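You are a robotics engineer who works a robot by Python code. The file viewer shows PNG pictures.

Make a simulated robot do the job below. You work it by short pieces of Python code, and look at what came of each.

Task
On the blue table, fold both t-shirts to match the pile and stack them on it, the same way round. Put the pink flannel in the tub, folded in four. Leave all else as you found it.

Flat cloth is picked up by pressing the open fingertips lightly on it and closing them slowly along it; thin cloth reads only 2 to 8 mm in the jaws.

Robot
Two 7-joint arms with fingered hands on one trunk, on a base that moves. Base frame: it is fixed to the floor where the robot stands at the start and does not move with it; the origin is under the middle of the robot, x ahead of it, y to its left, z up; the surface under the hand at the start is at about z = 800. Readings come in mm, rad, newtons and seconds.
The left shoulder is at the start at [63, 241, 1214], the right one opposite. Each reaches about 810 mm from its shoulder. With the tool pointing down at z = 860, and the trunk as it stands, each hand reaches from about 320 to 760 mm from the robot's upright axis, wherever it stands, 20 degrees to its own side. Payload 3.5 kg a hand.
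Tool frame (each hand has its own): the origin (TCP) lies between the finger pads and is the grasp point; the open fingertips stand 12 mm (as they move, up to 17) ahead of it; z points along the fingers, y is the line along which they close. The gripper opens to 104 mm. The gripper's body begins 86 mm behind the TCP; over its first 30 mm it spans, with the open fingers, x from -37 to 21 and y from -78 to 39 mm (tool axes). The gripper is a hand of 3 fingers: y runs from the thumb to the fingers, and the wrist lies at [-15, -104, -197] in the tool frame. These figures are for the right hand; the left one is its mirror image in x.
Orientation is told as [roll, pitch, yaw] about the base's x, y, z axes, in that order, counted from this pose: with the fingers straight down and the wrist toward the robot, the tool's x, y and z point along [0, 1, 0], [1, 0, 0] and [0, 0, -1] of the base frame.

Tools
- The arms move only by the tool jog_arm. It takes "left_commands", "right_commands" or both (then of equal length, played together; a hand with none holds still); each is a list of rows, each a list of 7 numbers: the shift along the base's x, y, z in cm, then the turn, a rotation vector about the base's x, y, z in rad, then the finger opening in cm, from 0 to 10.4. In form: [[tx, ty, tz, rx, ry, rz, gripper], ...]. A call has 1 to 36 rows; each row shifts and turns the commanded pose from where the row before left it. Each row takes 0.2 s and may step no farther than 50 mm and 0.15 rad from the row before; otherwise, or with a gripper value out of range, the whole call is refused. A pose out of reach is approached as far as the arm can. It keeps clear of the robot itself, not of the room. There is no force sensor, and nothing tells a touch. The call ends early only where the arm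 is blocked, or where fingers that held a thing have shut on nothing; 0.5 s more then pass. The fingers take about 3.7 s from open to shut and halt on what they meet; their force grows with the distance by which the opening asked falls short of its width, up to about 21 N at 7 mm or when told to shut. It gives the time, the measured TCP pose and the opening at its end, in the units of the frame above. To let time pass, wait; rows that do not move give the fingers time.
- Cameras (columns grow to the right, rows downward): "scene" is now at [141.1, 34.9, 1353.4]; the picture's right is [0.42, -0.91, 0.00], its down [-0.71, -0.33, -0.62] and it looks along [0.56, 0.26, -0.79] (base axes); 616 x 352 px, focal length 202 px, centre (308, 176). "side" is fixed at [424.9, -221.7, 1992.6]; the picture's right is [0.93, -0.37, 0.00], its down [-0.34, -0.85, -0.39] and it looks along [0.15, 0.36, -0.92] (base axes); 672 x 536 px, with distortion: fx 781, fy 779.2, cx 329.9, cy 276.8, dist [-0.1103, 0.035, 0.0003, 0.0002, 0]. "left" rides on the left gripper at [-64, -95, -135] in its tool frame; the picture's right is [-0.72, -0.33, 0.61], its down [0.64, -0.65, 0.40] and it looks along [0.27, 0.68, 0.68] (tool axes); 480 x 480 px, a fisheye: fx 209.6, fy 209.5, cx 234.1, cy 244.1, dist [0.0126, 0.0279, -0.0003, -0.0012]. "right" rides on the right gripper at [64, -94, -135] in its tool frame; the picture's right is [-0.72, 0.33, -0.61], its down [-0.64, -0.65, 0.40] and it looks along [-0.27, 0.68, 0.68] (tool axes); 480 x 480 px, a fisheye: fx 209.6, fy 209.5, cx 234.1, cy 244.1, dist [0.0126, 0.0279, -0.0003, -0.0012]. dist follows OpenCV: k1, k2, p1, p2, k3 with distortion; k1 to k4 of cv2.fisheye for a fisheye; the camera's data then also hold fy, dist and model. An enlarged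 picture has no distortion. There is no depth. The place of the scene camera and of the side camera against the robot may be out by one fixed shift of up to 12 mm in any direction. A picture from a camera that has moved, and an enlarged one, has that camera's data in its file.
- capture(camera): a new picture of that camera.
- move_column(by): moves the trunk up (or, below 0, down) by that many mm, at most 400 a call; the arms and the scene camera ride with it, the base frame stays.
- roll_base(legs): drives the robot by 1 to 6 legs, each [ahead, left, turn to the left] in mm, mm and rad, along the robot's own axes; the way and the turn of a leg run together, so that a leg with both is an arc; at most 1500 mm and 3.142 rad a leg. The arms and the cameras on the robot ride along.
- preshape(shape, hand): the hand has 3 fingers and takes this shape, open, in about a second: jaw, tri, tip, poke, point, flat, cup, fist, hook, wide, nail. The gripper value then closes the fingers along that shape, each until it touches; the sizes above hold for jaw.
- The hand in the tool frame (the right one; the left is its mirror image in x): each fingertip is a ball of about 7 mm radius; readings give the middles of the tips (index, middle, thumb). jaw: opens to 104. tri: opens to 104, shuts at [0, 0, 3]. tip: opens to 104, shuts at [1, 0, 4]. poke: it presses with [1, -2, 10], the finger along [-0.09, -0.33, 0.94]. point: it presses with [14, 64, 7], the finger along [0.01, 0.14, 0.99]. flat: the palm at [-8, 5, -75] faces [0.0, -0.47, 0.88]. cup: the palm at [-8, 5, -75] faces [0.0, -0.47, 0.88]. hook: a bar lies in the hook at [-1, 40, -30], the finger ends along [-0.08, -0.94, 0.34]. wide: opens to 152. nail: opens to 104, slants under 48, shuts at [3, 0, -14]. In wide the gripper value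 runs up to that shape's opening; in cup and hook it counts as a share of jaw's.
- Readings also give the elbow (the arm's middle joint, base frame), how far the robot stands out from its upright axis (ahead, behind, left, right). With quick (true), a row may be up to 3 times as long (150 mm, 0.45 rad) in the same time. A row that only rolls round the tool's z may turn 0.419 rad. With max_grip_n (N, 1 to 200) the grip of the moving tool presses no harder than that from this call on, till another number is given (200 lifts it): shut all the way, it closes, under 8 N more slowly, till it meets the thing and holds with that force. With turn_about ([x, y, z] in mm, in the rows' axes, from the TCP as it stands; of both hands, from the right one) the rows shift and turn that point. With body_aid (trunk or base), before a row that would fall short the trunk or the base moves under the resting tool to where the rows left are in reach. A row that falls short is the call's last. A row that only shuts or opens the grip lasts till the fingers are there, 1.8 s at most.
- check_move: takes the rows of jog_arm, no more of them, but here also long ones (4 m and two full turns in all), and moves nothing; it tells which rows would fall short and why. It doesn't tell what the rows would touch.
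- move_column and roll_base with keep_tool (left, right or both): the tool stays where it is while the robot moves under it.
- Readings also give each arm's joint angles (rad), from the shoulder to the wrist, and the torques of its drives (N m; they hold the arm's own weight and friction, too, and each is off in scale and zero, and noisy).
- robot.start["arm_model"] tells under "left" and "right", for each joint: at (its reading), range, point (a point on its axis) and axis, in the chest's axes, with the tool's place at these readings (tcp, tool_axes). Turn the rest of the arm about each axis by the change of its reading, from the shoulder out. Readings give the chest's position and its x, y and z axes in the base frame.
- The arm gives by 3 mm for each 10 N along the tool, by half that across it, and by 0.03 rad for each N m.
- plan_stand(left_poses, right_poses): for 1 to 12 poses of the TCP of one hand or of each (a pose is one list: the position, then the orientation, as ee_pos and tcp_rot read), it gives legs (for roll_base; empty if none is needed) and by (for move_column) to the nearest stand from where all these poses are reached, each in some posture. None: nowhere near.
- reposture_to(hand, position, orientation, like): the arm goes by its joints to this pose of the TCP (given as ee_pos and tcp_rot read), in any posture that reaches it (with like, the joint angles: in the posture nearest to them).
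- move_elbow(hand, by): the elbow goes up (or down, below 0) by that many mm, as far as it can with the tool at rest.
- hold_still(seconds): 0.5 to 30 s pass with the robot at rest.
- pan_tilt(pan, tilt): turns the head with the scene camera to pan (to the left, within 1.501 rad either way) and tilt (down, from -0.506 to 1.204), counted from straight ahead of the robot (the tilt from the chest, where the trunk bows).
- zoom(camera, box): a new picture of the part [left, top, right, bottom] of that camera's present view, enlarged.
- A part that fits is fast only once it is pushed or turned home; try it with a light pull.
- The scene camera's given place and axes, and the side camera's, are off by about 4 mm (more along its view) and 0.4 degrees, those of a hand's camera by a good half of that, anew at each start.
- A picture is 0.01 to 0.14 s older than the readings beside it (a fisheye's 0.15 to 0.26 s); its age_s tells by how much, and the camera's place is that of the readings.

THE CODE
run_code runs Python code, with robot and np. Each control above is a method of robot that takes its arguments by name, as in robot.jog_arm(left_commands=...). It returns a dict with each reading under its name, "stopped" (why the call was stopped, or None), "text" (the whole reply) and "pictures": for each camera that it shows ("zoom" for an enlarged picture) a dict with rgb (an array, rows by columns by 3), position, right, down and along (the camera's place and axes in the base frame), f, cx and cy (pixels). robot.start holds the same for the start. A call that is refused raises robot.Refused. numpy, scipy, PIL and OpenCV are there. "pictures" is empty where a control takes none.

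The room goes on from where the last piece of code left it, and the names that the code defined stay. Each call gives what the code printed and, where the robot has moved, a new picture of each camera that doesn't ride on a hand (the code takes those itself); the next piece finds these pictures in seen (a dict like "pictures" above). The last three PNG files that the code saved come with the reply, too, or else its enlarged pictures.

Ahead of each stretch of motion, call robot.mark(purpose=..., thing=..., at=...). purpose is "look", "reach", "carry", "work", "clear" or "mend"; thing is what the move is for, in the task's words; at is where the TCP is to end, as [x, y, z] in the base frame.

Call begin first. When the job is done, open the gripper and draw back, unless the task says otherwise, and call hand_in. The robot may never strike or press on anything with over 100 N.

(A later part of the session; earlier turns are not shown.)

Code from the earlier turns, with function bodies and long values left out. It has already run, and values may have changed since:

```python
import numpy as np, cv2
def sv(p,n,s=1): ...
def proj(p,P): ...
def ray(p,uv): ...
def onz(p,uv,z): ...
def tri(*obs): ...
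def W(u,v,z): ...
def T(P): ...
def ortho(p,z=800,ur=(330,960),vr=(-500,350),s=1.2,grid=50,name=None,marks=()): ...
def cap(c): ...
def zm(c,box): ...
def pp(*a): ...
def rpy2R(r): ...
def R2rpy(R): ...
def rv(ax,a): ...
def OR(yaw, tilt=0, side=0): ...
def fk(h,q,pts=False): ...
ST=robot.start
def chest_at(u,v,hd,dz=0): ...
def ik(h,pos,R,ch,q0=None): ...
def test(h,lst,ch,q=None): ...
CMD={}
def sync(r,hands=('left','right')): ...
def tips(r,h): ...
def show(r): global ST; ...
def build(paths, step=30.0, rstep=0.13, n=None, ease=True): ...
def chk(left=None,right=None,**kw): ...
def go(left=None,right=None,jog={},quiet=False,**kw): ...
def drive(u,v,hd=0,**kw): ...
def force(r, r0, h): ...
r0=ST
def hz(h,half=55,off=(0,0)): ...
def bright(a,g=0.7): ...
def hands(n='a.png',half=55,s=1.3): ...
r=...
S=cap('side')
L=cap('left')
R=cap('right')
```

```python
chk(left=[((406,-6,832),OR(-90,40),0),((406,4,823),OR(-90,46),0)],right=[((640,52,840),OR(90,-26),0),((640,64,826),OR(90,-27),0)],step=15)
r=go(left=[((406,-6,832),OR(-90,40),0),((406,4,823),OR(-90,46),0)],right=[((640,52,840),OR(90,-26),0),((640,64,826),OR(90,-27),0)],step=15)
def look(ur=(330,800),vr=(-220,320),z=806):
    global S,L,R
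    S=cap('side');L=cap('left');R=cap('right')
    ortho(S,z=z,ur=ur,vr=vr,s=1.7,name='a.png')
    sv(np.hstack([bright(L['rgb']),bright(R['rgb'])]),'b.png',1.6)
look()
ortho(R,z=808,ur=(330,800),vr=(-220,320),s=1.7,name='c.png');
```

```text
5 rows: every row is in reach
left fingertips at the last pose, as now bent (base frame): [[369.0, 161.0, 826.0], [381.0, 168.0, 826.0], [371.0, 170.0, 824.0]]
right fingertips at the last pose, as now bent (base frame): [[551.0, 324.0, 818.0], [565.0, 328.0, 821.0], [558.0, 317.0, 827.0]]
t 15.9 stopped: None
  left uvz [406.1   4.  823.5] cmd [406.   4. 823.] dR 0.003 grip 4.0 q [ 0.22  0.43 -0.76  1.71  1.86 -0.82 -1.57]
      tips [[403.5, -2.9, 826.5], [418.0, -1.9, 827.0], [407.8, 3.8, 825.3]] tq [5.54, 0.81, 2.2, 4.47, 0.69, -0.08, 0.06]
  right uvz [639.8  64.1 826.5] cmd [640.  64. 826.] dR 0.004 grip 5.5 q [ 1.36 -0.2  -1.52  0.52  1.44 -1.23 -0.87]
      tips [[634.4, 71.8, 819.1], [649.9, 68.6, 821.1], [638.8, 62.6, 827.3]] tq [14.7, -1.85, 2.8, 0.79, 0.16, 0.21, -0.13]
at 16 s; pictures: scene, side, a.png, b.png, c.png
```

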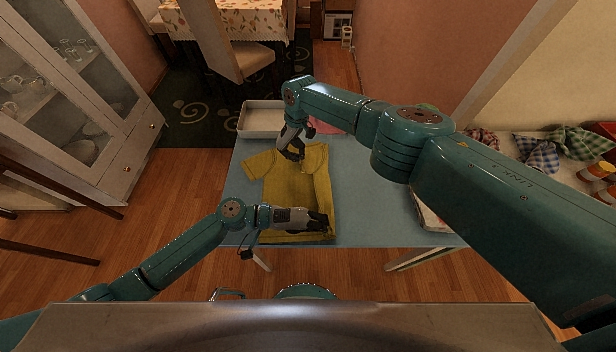

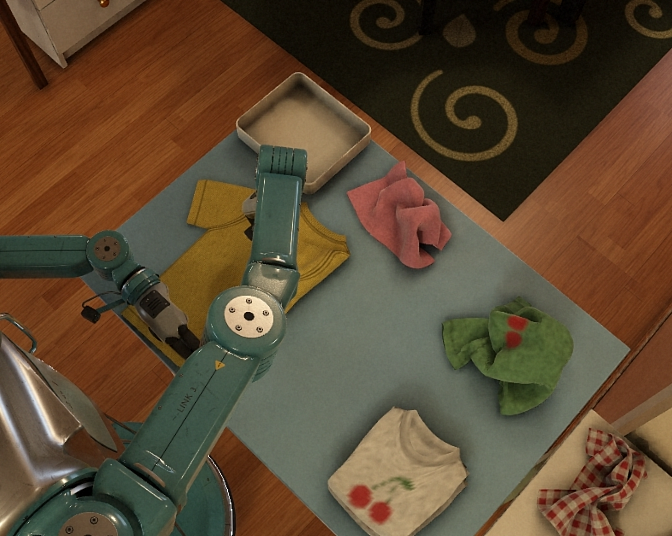

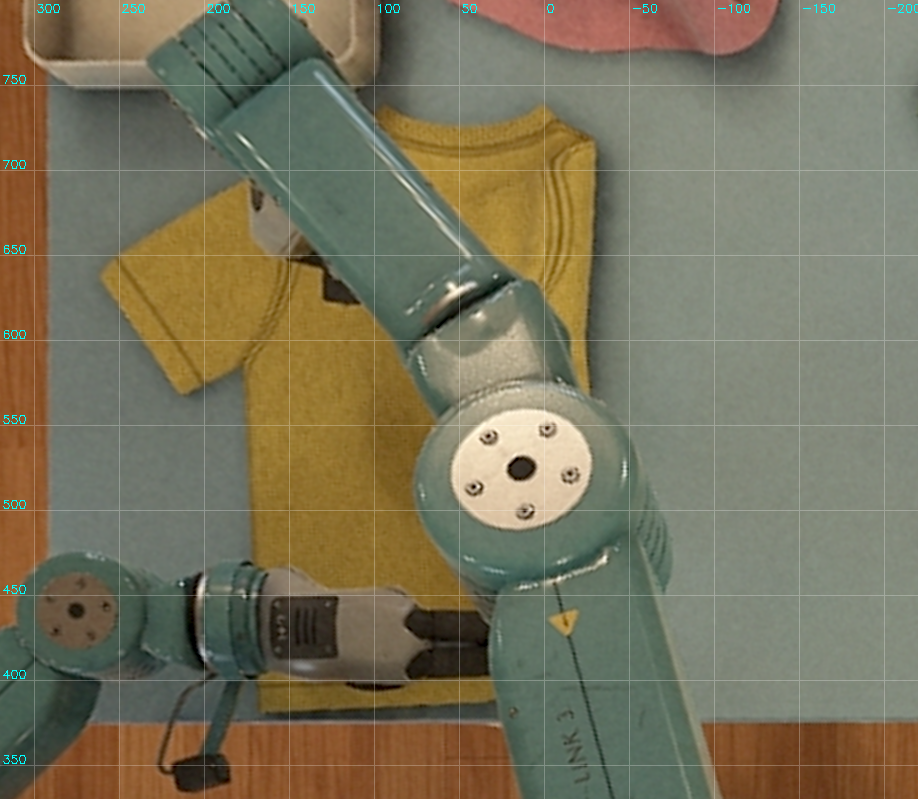

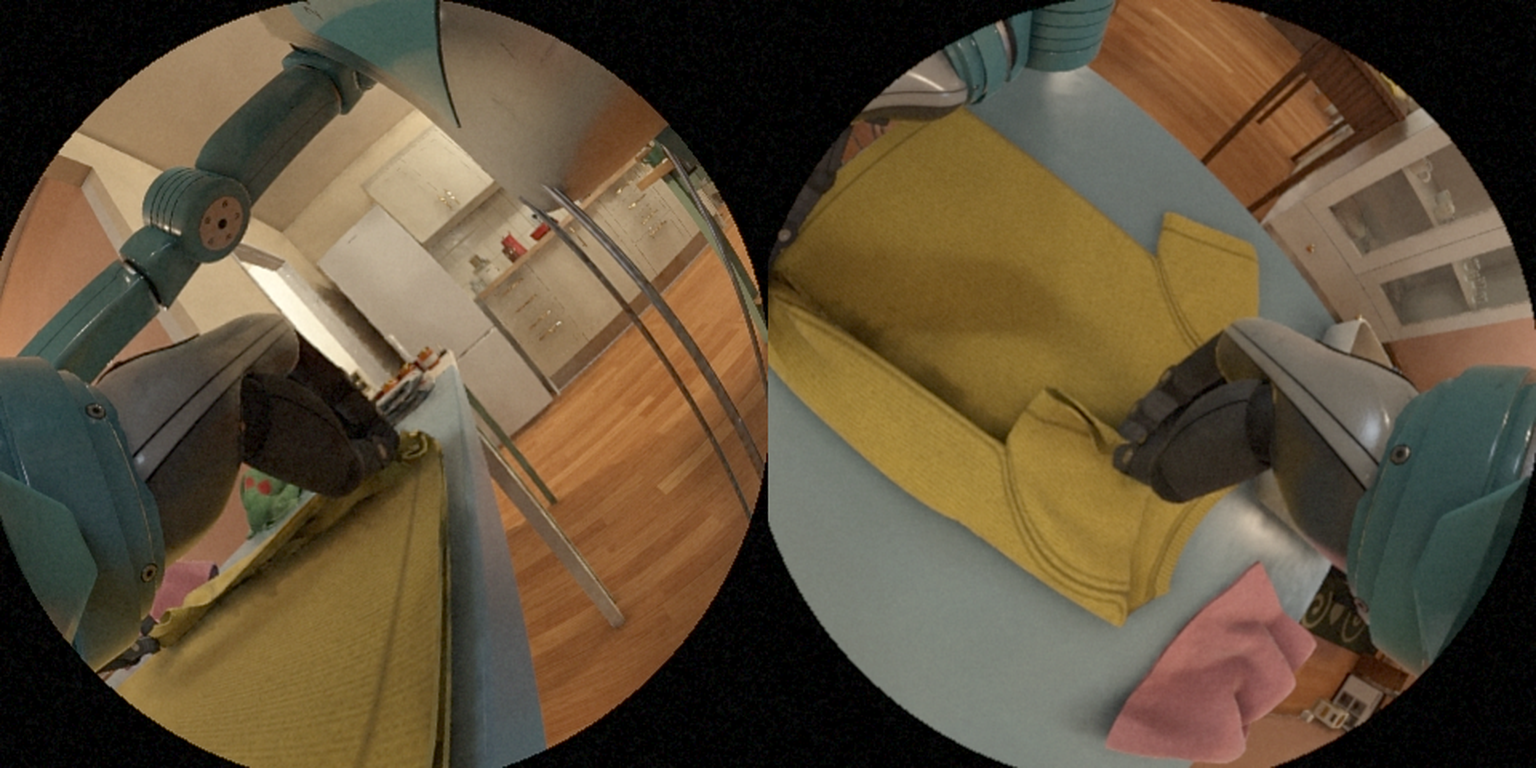

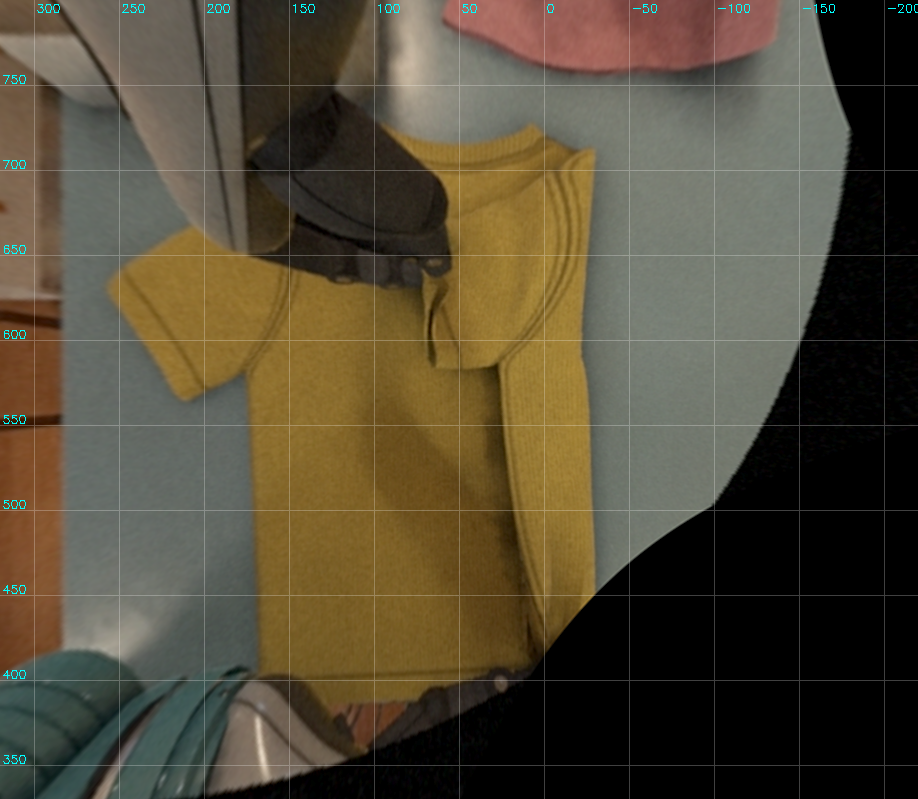

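```python
print({h:(T(CMD[h][0]).round(1),CMD[h][2]) for h in CMD})
robot.mark(purpose='clear',thing='yellow t-shirt',at=W(632,105,875).tolist())
r=go(left=[((406,9,825),None,22)],right=[((640,68,829),None,24)],n=5,ease=False,quiet=True)
r=go(left=[((406,42,832),OR(-90,40),26),((420,110,875),OR(-88,20),28)],right=[((640,95,842),OR(90,-24),28),((615,105,880),OR(88,-8),28)],step=25)
look()
ortho(R,z=808,ur=(330,800),vr=(-220,320),s=1.7,name='c.png');
```

```text
{'left': (array([406.,   4., 823.]), np.float64(0.0)), 'right': (array([640.,  64., 826.]), np.float64(0.0))}
t 19.4 stopped: None
  left uvz [420.4 110.3 875.1] cmd [420. 110. 875.] dR 0.008 grip 25.5 q [ 0.46  0.8  -0.82  2.15  1.41 -0.88 -0.75]
      tips [[414.6, 89.7, 877.7], [432.2, 88.6, 877.6], [418.1, 129.6, 863.3]] tq [7.53, 3.11, 3.91, 3.08, 0.66, 0.42, -0.01]
  right uvz [615.  104.8 880.8] cmd [615. 105. 880.] dR 0.006 grip 26.4 q [ 1.36  0.09 -1.45  1.08  1.54 -1.07 -0.64]
      tips [[610.4, 125.4, 873.4], [627.1, 123.7, 874.3], [614.2, 83.5, 880.1]] tq [14.19, -0.86, 5.19, 1.42, 0.42, 0.41, -0.09]
at 19 s; pictures: scene, side, a.png, b.png, c.png
```

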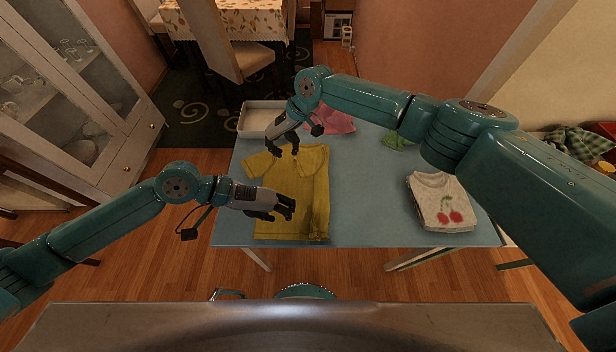

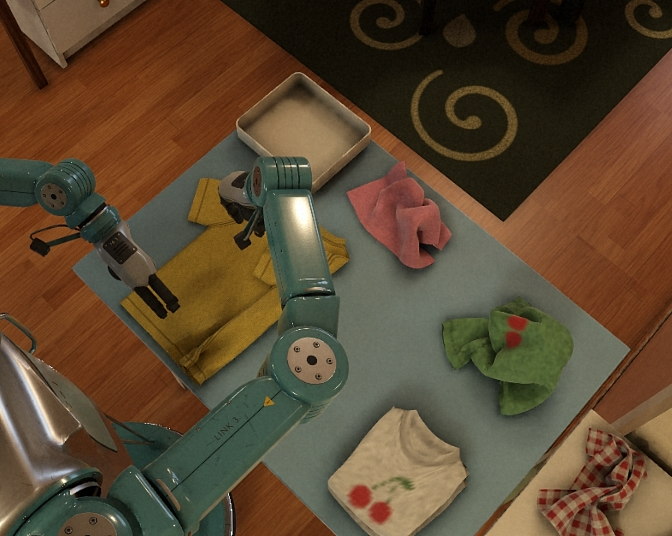

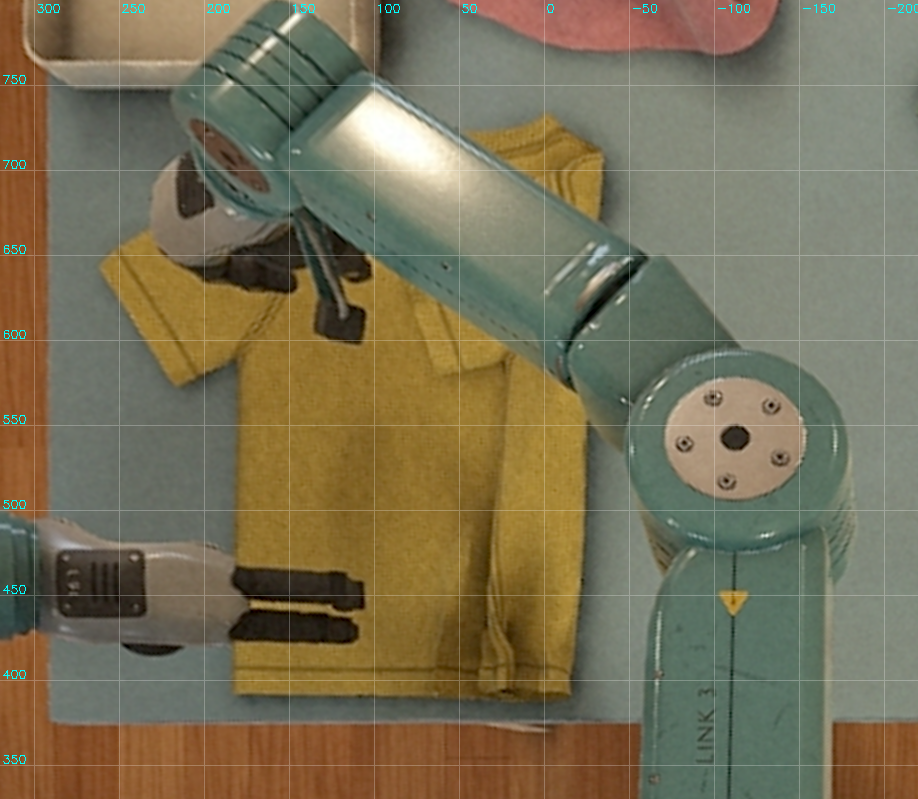

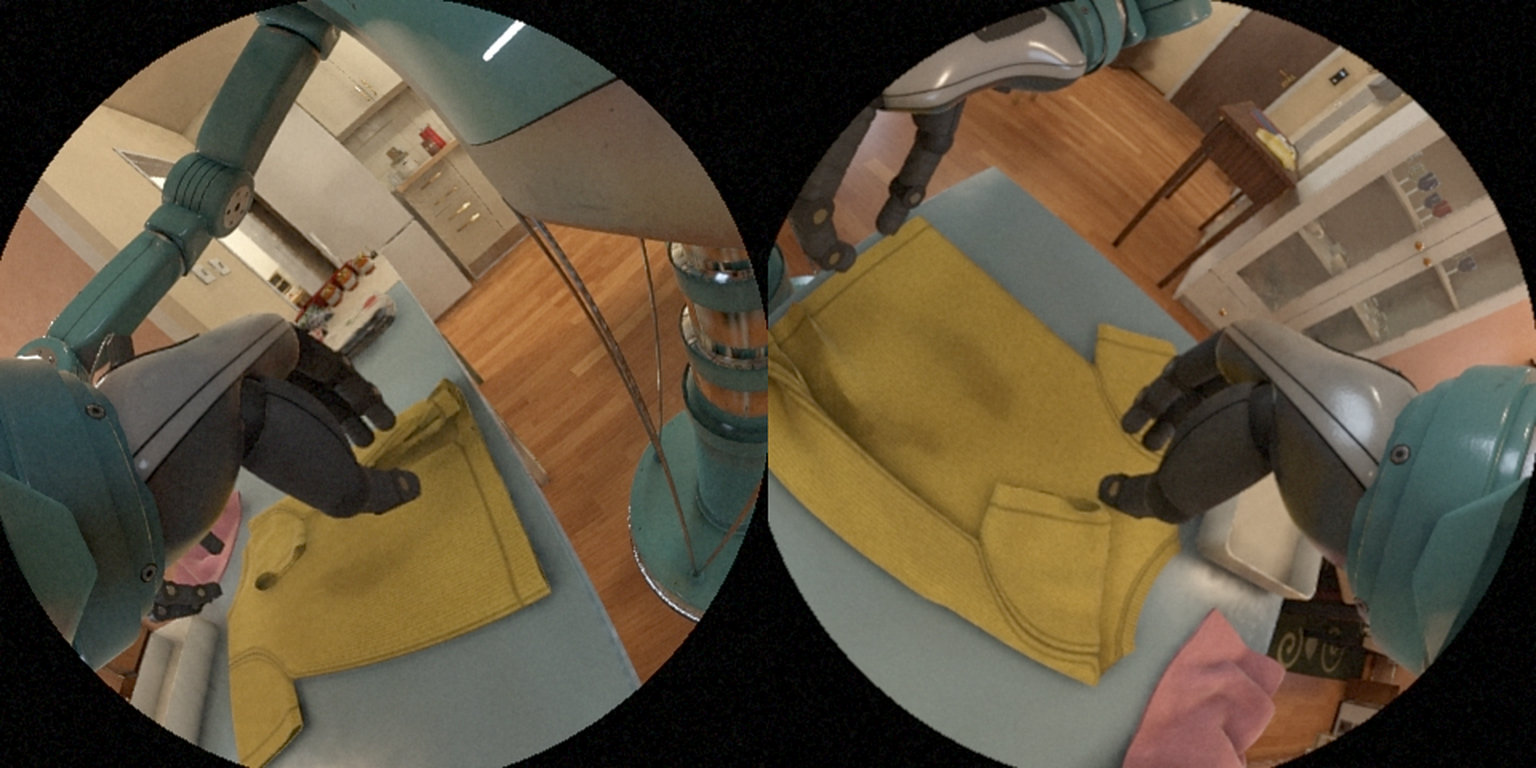

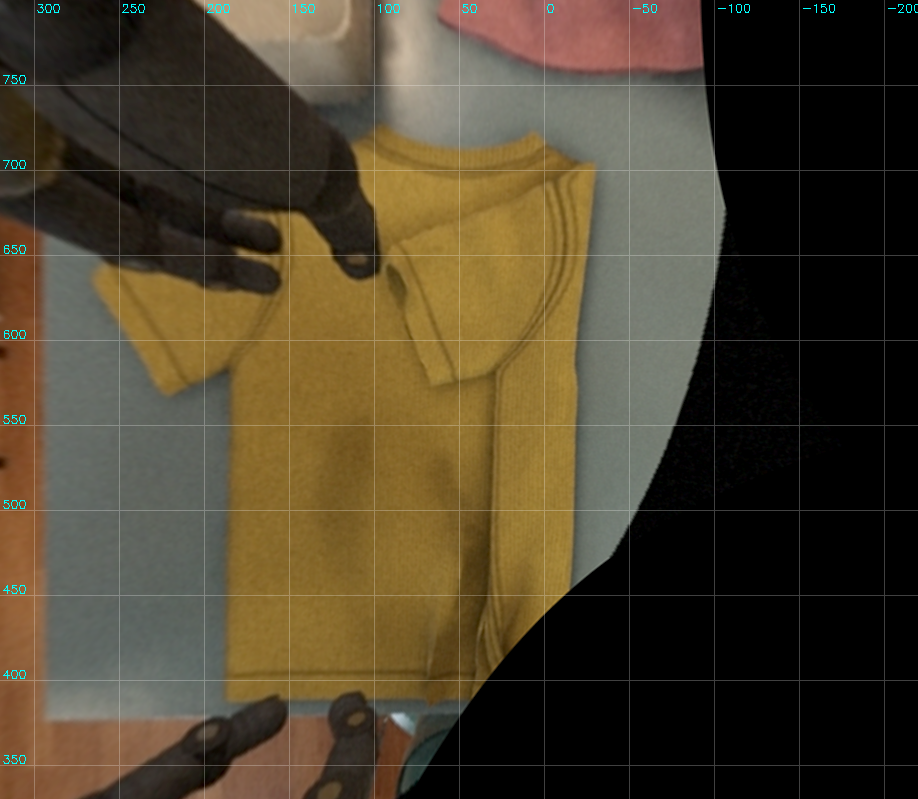

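```python
def zat(c,uvz,half):
    p=cap(c); q=proj(p,W(*uvz))
    H,Wd=p['rgb'].shape[:2]
    x0=int(np.clip(q[0]-half,0,Wd-2*half));y0=int(np.clip(q[1]-half,0,H-2*half))
    return zm(c,[x0,y0,x0+2*half,y0+2*half])
def row(ps,n,h=700):
    ims=[bright(cv2.resize(p['rgb'],(int(p['rgb'].shape[1]*h/p['rgb'].shape[0]),h),interpolation=cv2.INTER_CUBIC)) for p in ps]
    sv(np.hstack(ims),n)
row([zat('left',(420,20,812),45),zat('scene',(420,20,812),30)],'a.png')
row([zat('side',(420,20,812),50)],'b.png')
```

```text
at 19 s; pictures: a.png, b.png
```

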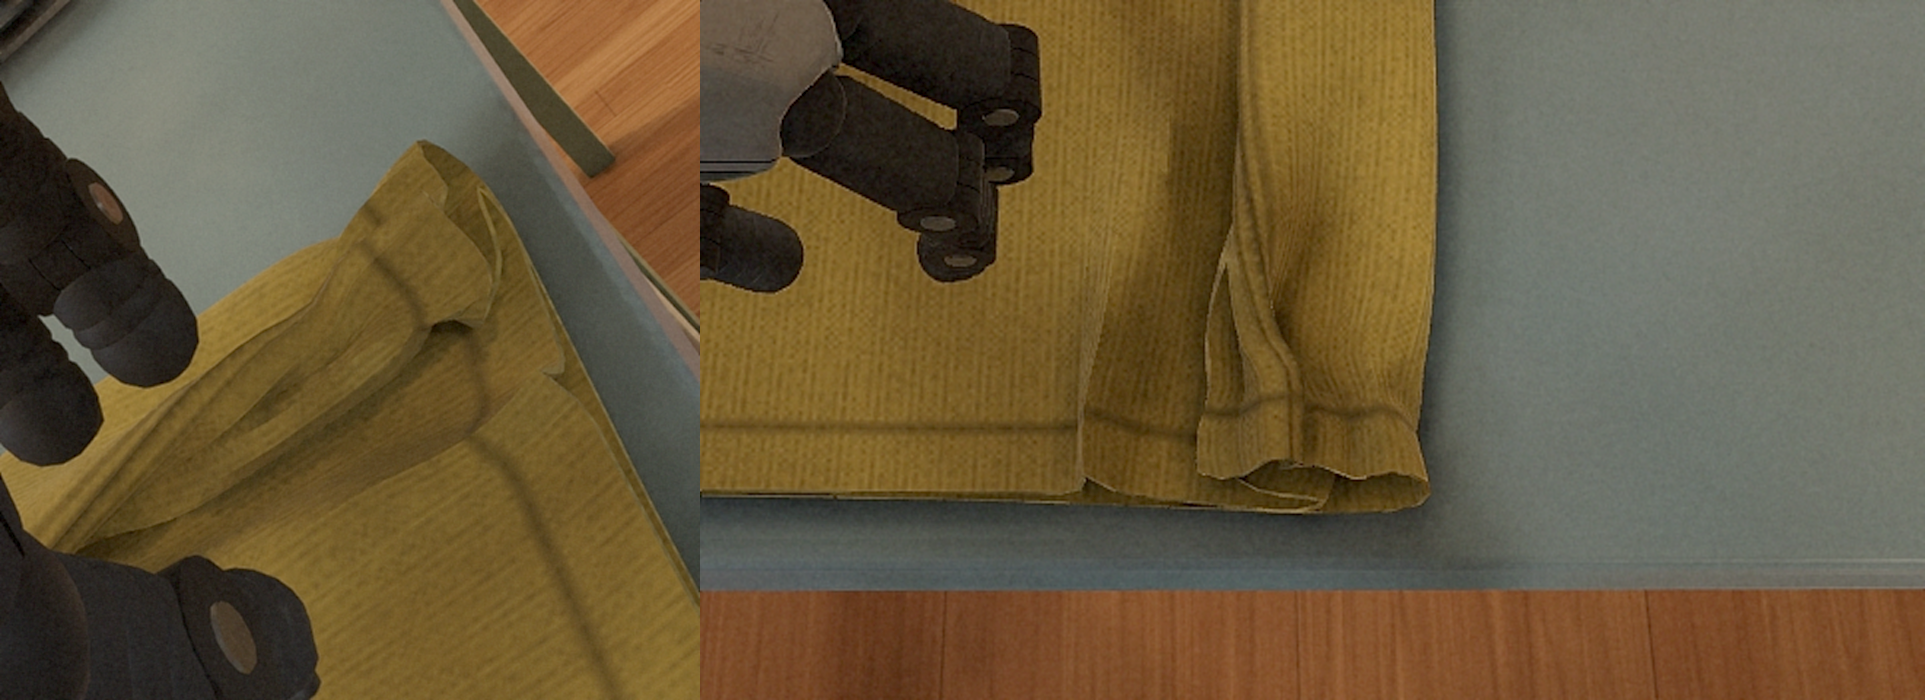

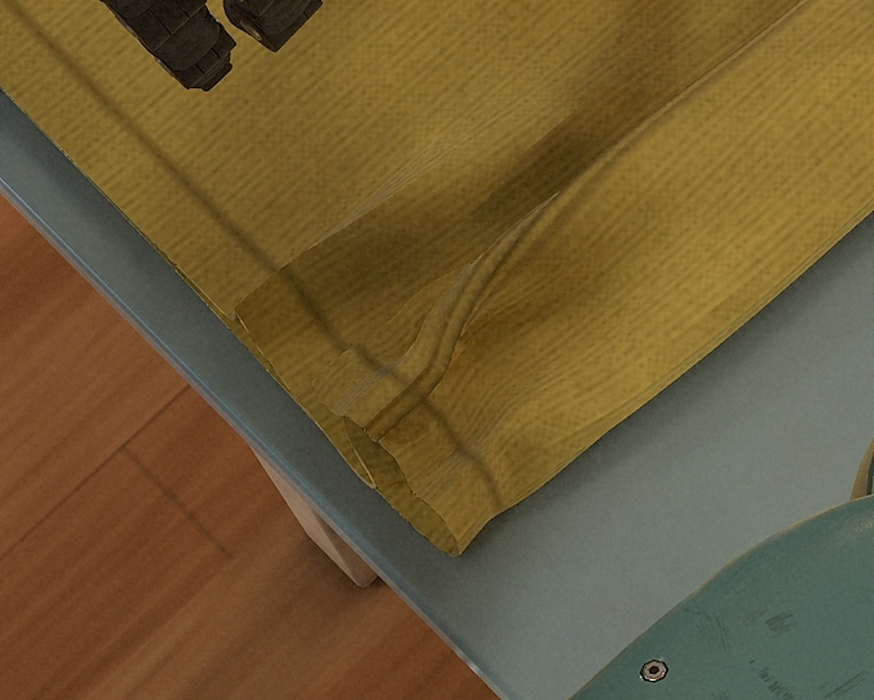

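```python
robot.mark(purpose='reach',thing='yellow t-shirt, left sleeve and hem corner',at=W(628,230,812).tolist())
lp=[((490,225,885),OR(-84,8),32),((600,236,865),OR(-80,3),32),((628,230,832),OR(-80,3),32)]
rp=[((560,95,890),OR(88,-4),26),((440,140,870),OR(90,0),24),((408,166,832),OR(90,0),24)]
chk(left=lp,right=rp,step=36)
r=go(left=lp,right=rp,step=36)
L=cap('left');R=cap('right')
a=ortho(L,z=804,ur=(520,770),vr=(80,330),s=2.6);b=ortho(R,z=804,ur=(350,600),vr=(-20,230),s=2.6)
sv(np.hstack([a,b]),'c.png')
```

```text
11 rows: every row is in reach
left fingertips at the last pose, as now bent (base frame): [[486.0, 446.0, 829.0], [501.0, 454.0, 829.0], [467.0, 483.0, 827.0]]
right fingertips at the last pose, as now bent (base frame): [[291.0, 335.0, 828.0], [307.0, 341.0, 828.0], [314.0, 298.0, 829.0]]
t 22.1 stopped: None
  left uvz [628.5 229.7 832.4] cmd [628. 230. 832.] dR 0.004 grip 28.8 q [ 0.9   0.58 -0.81  1.26  1.5  -1.21 -1.08]
      tips [[626.3, 205.5, 830.3], [642.8, 208.1, 829.4], [624.0, 253.1, 827.5]] tq [12.88, 3.27, 4.53, 2.87, 0.49, 0.26, 0.07]
  right uvz [407.6 165.6 832. ] cmd [408. 166. 832.] dR 0.004 grip 23.5 q [ 1.13  0.19 -1.62  1.8   0.95 -0.9   0.08]
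      tips [[401.4, 184.8, 827.3], [418.5, 184.4, 828.2], [407.6, 145.4, 828.8]] tq [10.38, -1.19, 5.13, 3.17, 0.09, 0.69, -0.09]
at 22 s; pictures: scene, side, c.png
```

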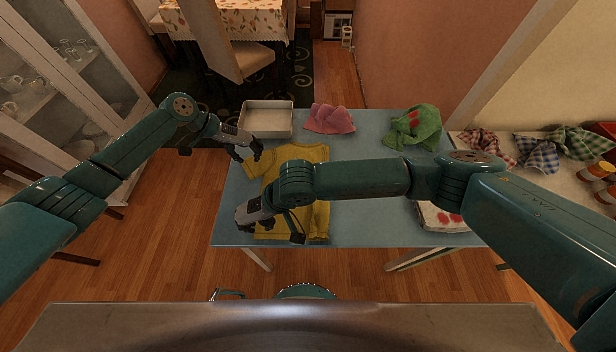

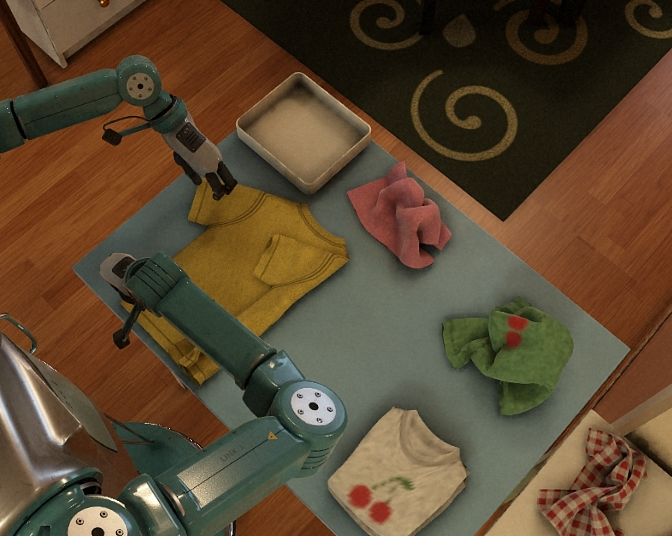

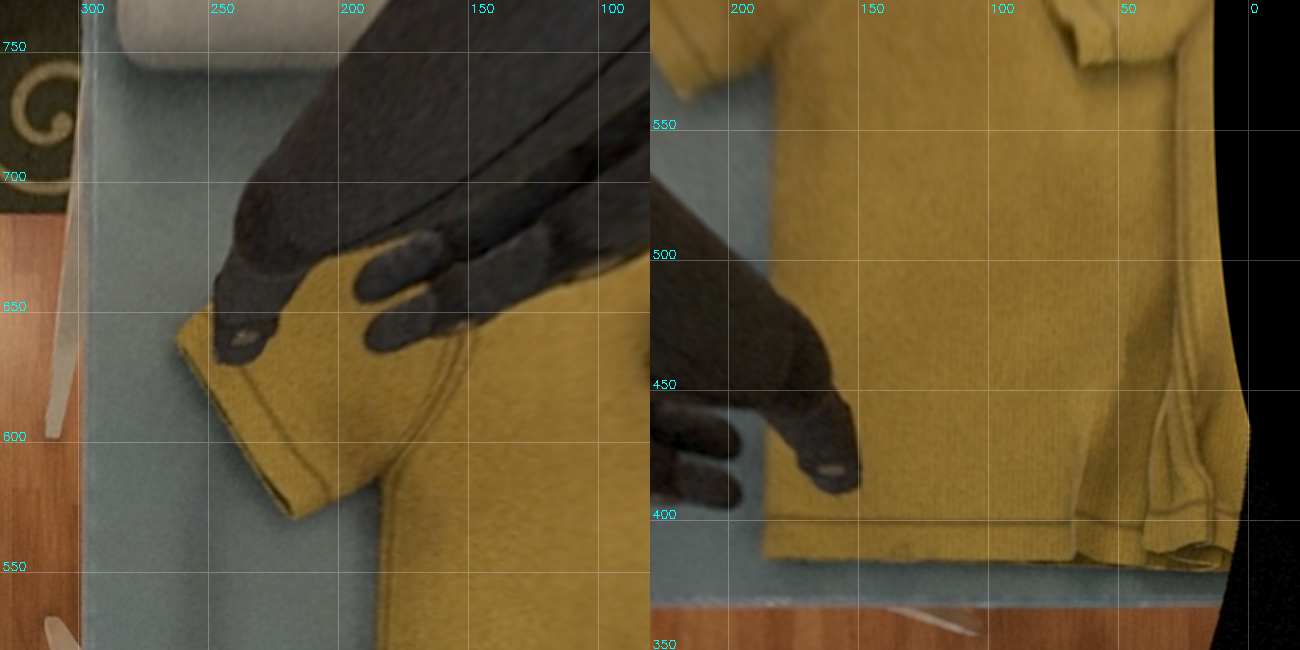

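```python
r0=ST
r=go(left=[((626,234,811.5),OR(-80,1),32)],right=[((405,171,811.5),OR(90,0),24)],step=9)
robot.mark(purpose='work',thing='yellow t-shirt, pinch left edge',at=W(629,219,811).tolist())
r=go(left=[((629,219,811),OR(-80,1),0)],right=[((405,156,811),OR(90,-1),0)],n=7,ease=False,quiet=True)
r=robot.hold_still(seconds=0.5);show(r)
hands()
ortho(cap('side'),z=804,ur=(330,800),vr=(-220,320),s=1.7,name='b.png');
```

```text
t 23.4 stopped: None
  left uvz [626.8 233.7 813.4] cmd [626.  234.  811.5] dR 0.007 grip 29.7 q [ 0.88  0.57 -0.83  1.23  1.47 -1.19 -1.1 ]
      tips [[624.6, 209.6, 810.5], [641.1, 212.3, 809.8], [622.5, 256.5, 810.1]] tq [11.49, 3.08, 2.8, 1.98, -0.01, 0.1, -0.03]
  right uvz [404.9 171.5 813.4] cmd [405.  171.  811.5] dR 0.004 grip 23.8 q [ 1.09  0.17 -1.64  1.74  0.93 -0.87  0.06]
      tips [[398.8, 190.7, 808.7], [415.9, 190.3, 809.6], [406.1, 151.0, 810.4]] tq [9.43, -1.83, 3.63, 2.46, 0.09, 0.34, -0.03]
t 25.9 stopped: None
  left uvz [629.1 218.6 812.4] cmd [629. 219. 811.] dR 0.008 grip 8.4 q [ 0.89  0.54 -0.84  1.22  1.45 -1.18 -1.08]
      tips [[626.0, 206.7, 809.3], [642.0, 212.3, 810.3], [627.0, 221.7, 811.6]] tq [12.26, 2.34, 3.28, 2.31, 0.23, 0.23, -0.03]
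  right uvz [404.9 155.5 811.8] cmd [405. 156. 811.] dR 0.003 grip 3.3 q [ 1.11  0.21 -1.66  1.78  0.93 -0.87  0.07]
      tips [[399.9, 162.2, 808.3], [416.4, 163.9, 808.1], [406.2, 155.7, 812.0]] tq [10.07, -1.03, 4.46, 2.52, 0.0, 0.4, -0.07]
at 26 s; pictures: scene, side, a.png, b.png
```

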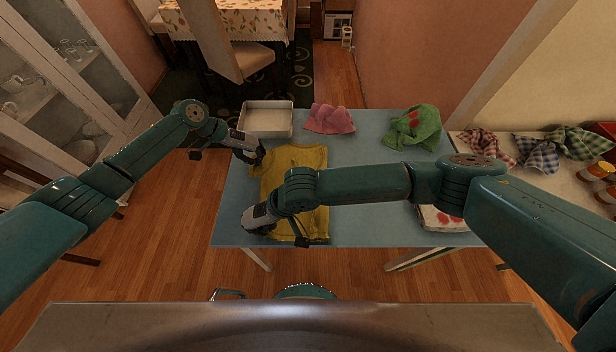

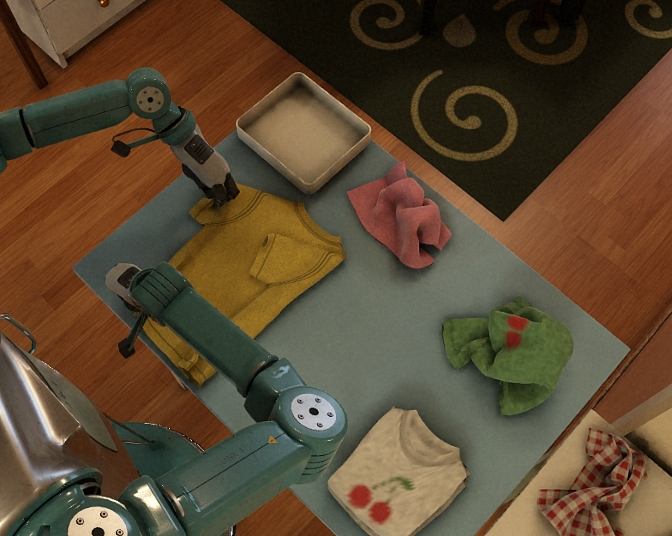

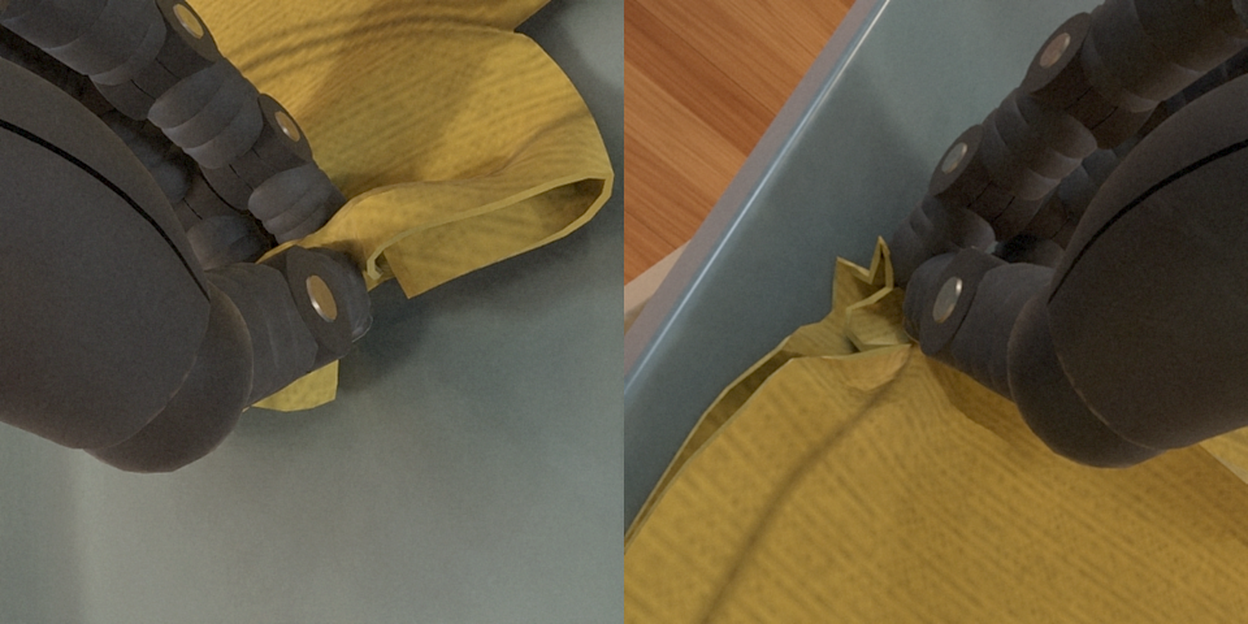

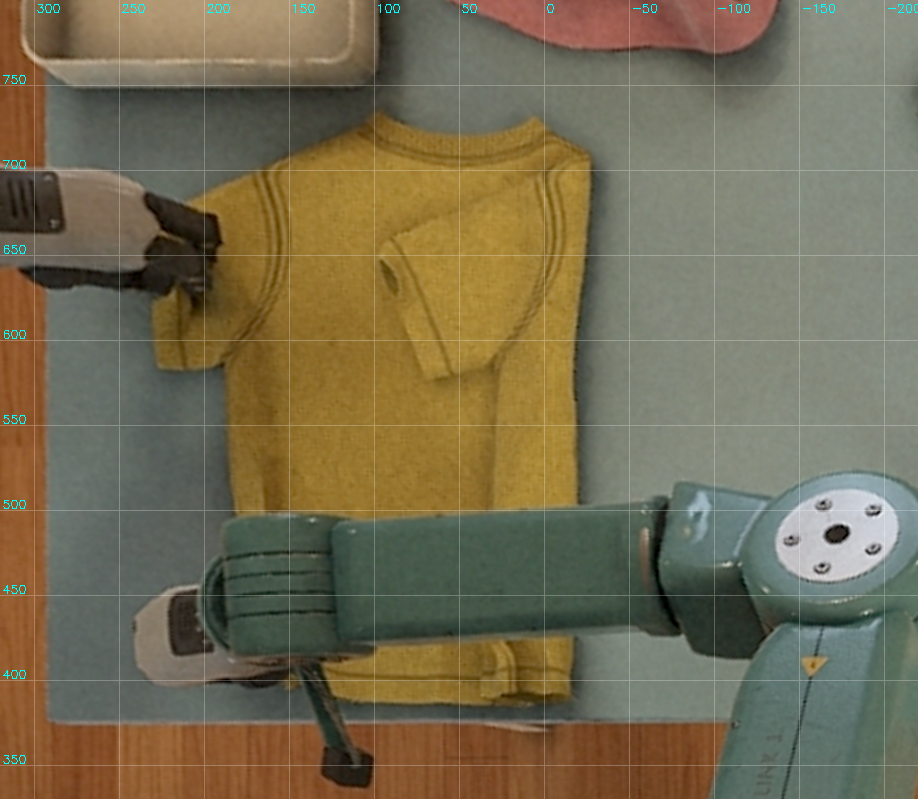

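```python
robot.mark(purpose='work',thing='yellow t-shirt, fold left side in',at=W(629,33,830).tolist())
rp=[((405,152,826),OR(90,8),0),((405,138,838),OR(90,20),0),((405,121,836),OR(90,32),0),((405,108,831),OR(90,40),0),((405,101,824),OR(90,45),0)]
lp=[((629,197,850),OR(-82,-4),0),((629,135,876),OR(-85,-13),0),((629,73,855),OR(-88,-21),0),((629,45,843),OR(-88,-23),0),((629,34,831),OR(-88,-24),0)]
chk(left=lp,right=rp,step=18)
r=go(left=lp,right=rp,step=18)
look()
ortho(L,z=808,ur=(330,800),vr=(-220,320),s=1.7,name='c.png');
```

```text
14 rows: every row is in reach
left fingertips at the last pose, as now bent (base frame): [[560.0, 277.0, 823.0], [574.0, 286.0, 825.0], [558.0, 289.0, 832.0]]
right fingertips at the last pose, as now bent (base frame): [[322.0, 261.0, 826.0], [336.0, 268.0, 827.0], [330.0, 257.0, 824.0]]
t 29.2 stopped: None
  left uvz [629.5  33.9 831.1] cmd [629.  34. 831.] dR 0.003 grip 4.0 q [ 1.27 -0.11 -1.3   0.73  1.22 -1.29 -0.76]
      tips [[623.8, 25.9, 823.6], [640.6, 30.0, 826.7], [626.7, 38.0, 832.6]] tq [15.34, -1.83, 3.66, 2.19, 0.21, 0.15, 0.0]
  right uvz [405.8 100.4 824.1] cmd [405. 101. 824.] dR 0.004 grip 0.0 q [ 1.29  0.48 -2.26  1.73  1.03  0.59 -0.08]
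      tips [[397.0, 102.1, 823.5], [417.8, 108.9, 826.7], [406.6, 100.6, 824.5]] tq [10.56, 0.95, 3.91, 2.28, 0.1, 0.85, -0.04]
at 29 s; pictures: scene, side, a.png, b.png, c.png
```

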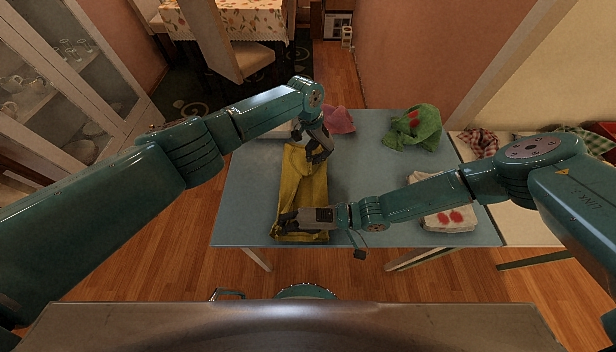

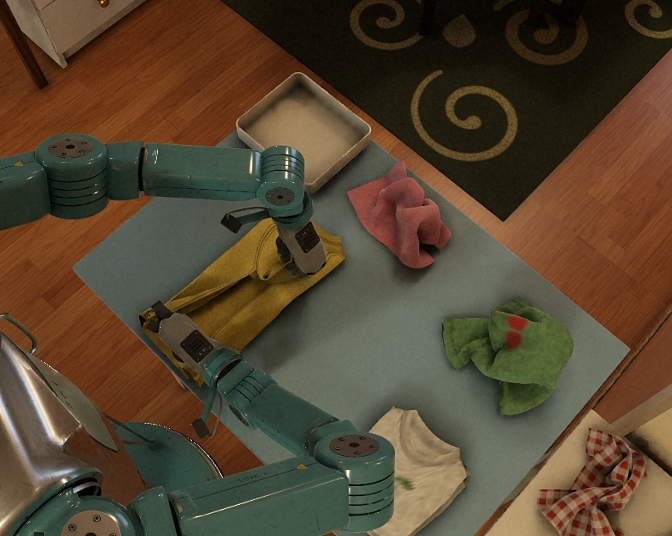

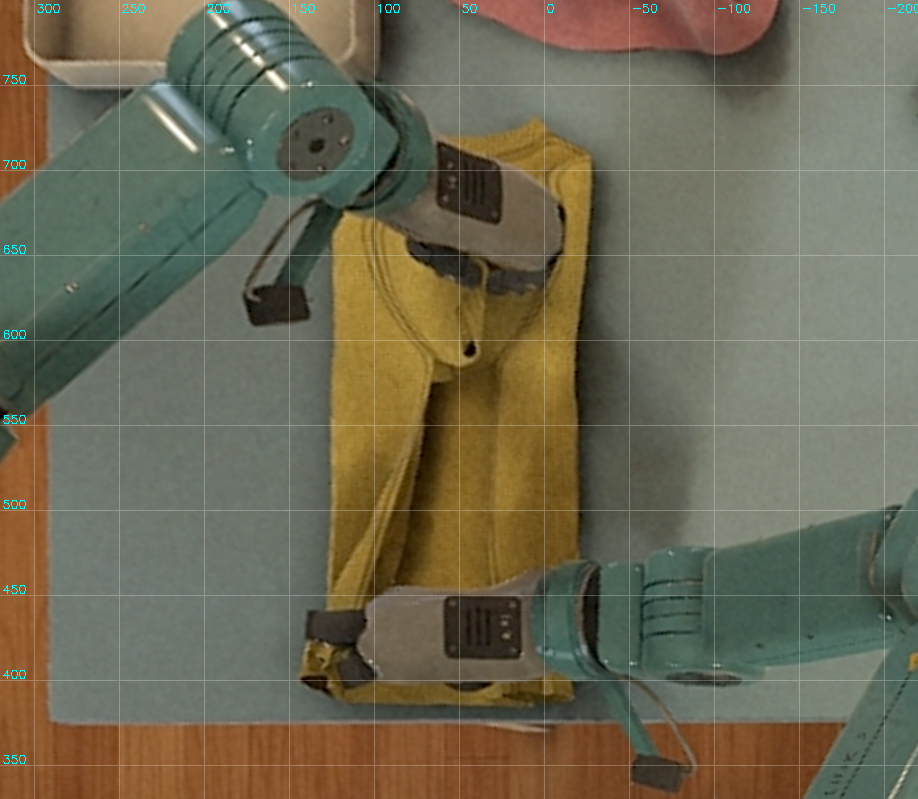

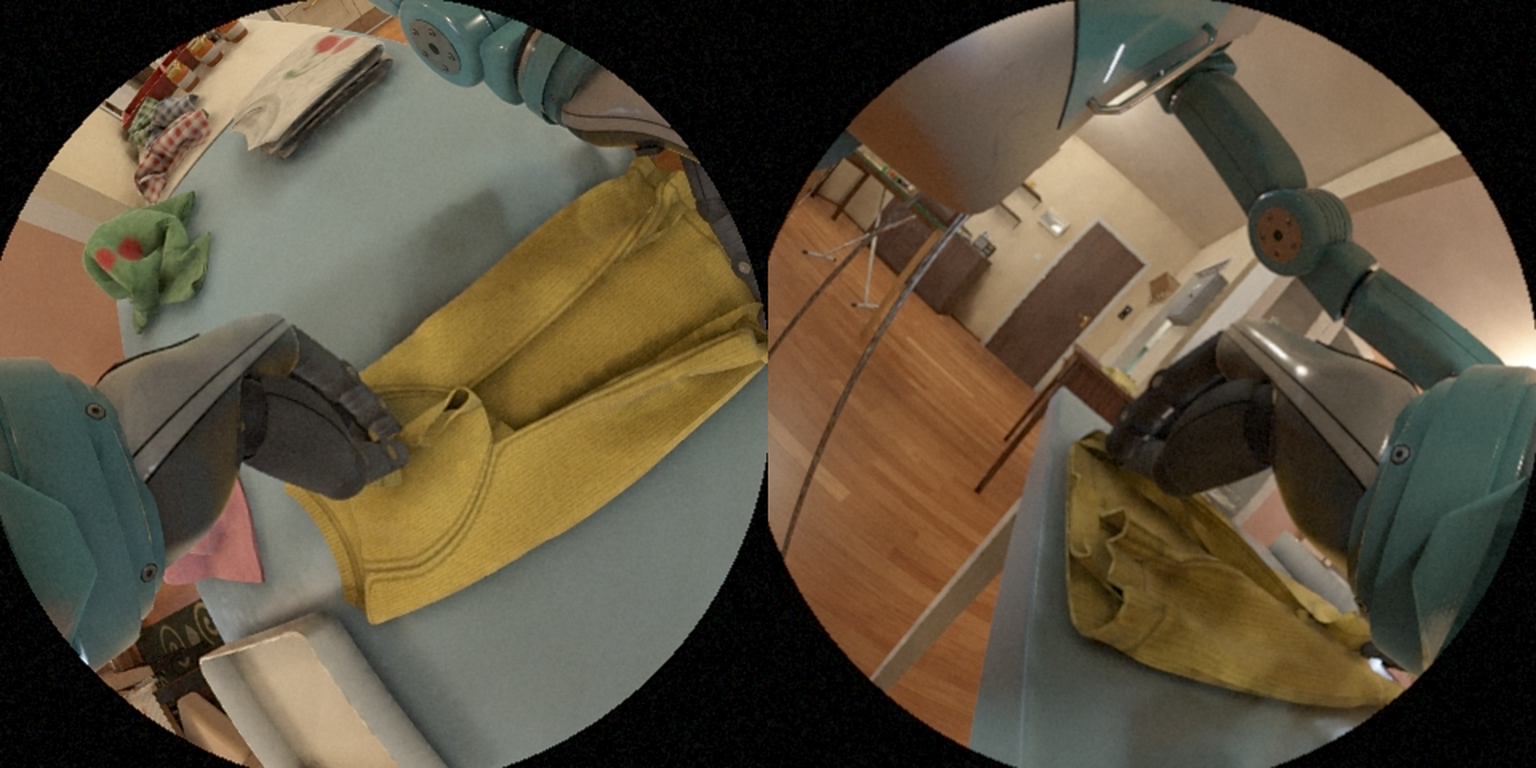

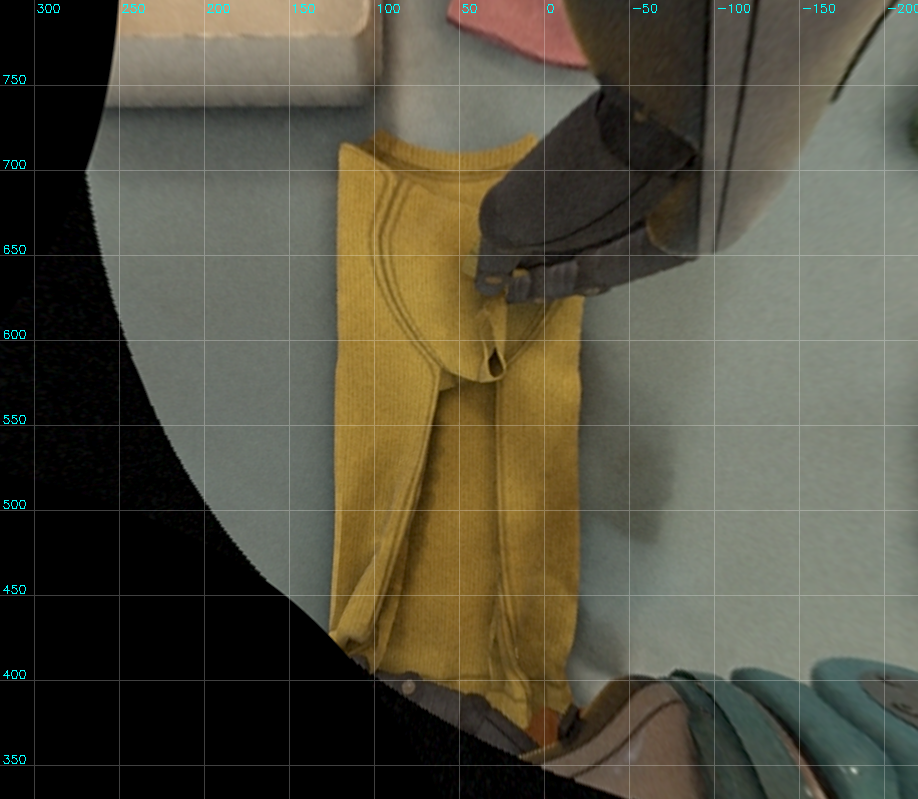

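```python
row([zat('side',(415,115,815),40),zat('scene',(415,115,815),25)],'a.png')
row([zat('right',(405,115,815),45)],'b.png')
print(ST['text'])
```

```text
time_s: 29.2
left_ee_pos: [561.0, 287.6, 831.1]
left_tcp_rot: [-0.002, 0.417, -1.115]
left_grip_width: 4.0
left_shape: jaw
left_fingertips: [[-6.0, 10.1, 3.7], [10.9, 5.7, 2.3], [-2.7, -4.5, 0.4]]
left_joint angles: [1.267, -0.108, -1.297, 0.73, 1.216, -1.292, -0.756]
left_joint torques: [15.34, -1.83, 3.66, 2.19, 0.21, 0.15, 0.0]
left_elbow: [304.0, 390.0, 1099.0]
right_ee_pos: [329.6, 257.2, 824.1]
right_tcp_rot: [0.005, -0.784, 1.988]
right_grip_width: 0.0
right_shape: jaw
right_fingertips: [[8.8, 0.7, 1.6], [-12.0, 7.9, 4.1], [-0.8, 0.4, -0.2]]
right_joint angles: [1.292, 0.483, -2.265, 1.726, 1.026, 0.592, -0.077]
right_joint torques: [10.56, 0.95, 3.91, 2.28, 0.1, 0.85, -0.04]
right_elbow: [501.0, -115.0, 1089.0]
left joints allow a turn about the tool's z of: [0.175, -1.92]
right joints allow a turn about the tool's z of: [1.571, -2.793]
trunk travel left (down, up): [-310.0, 444.0]
robot x, y, heading: [67.6, 87.6, 0.418]
stands out: [600.0, 240.0, 300.0, 440.0]
chest position: [109.1, 105.5, 1215.8]
chest axes: [[0.9069, 0.4041, -0.1196], [-0.407, 0.9134, -0.0001], [0.1092, 0.0488, 0.9928]]
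head pan, tilt: [0.0, 1.002]
at 29 s; pictures: b.png
```

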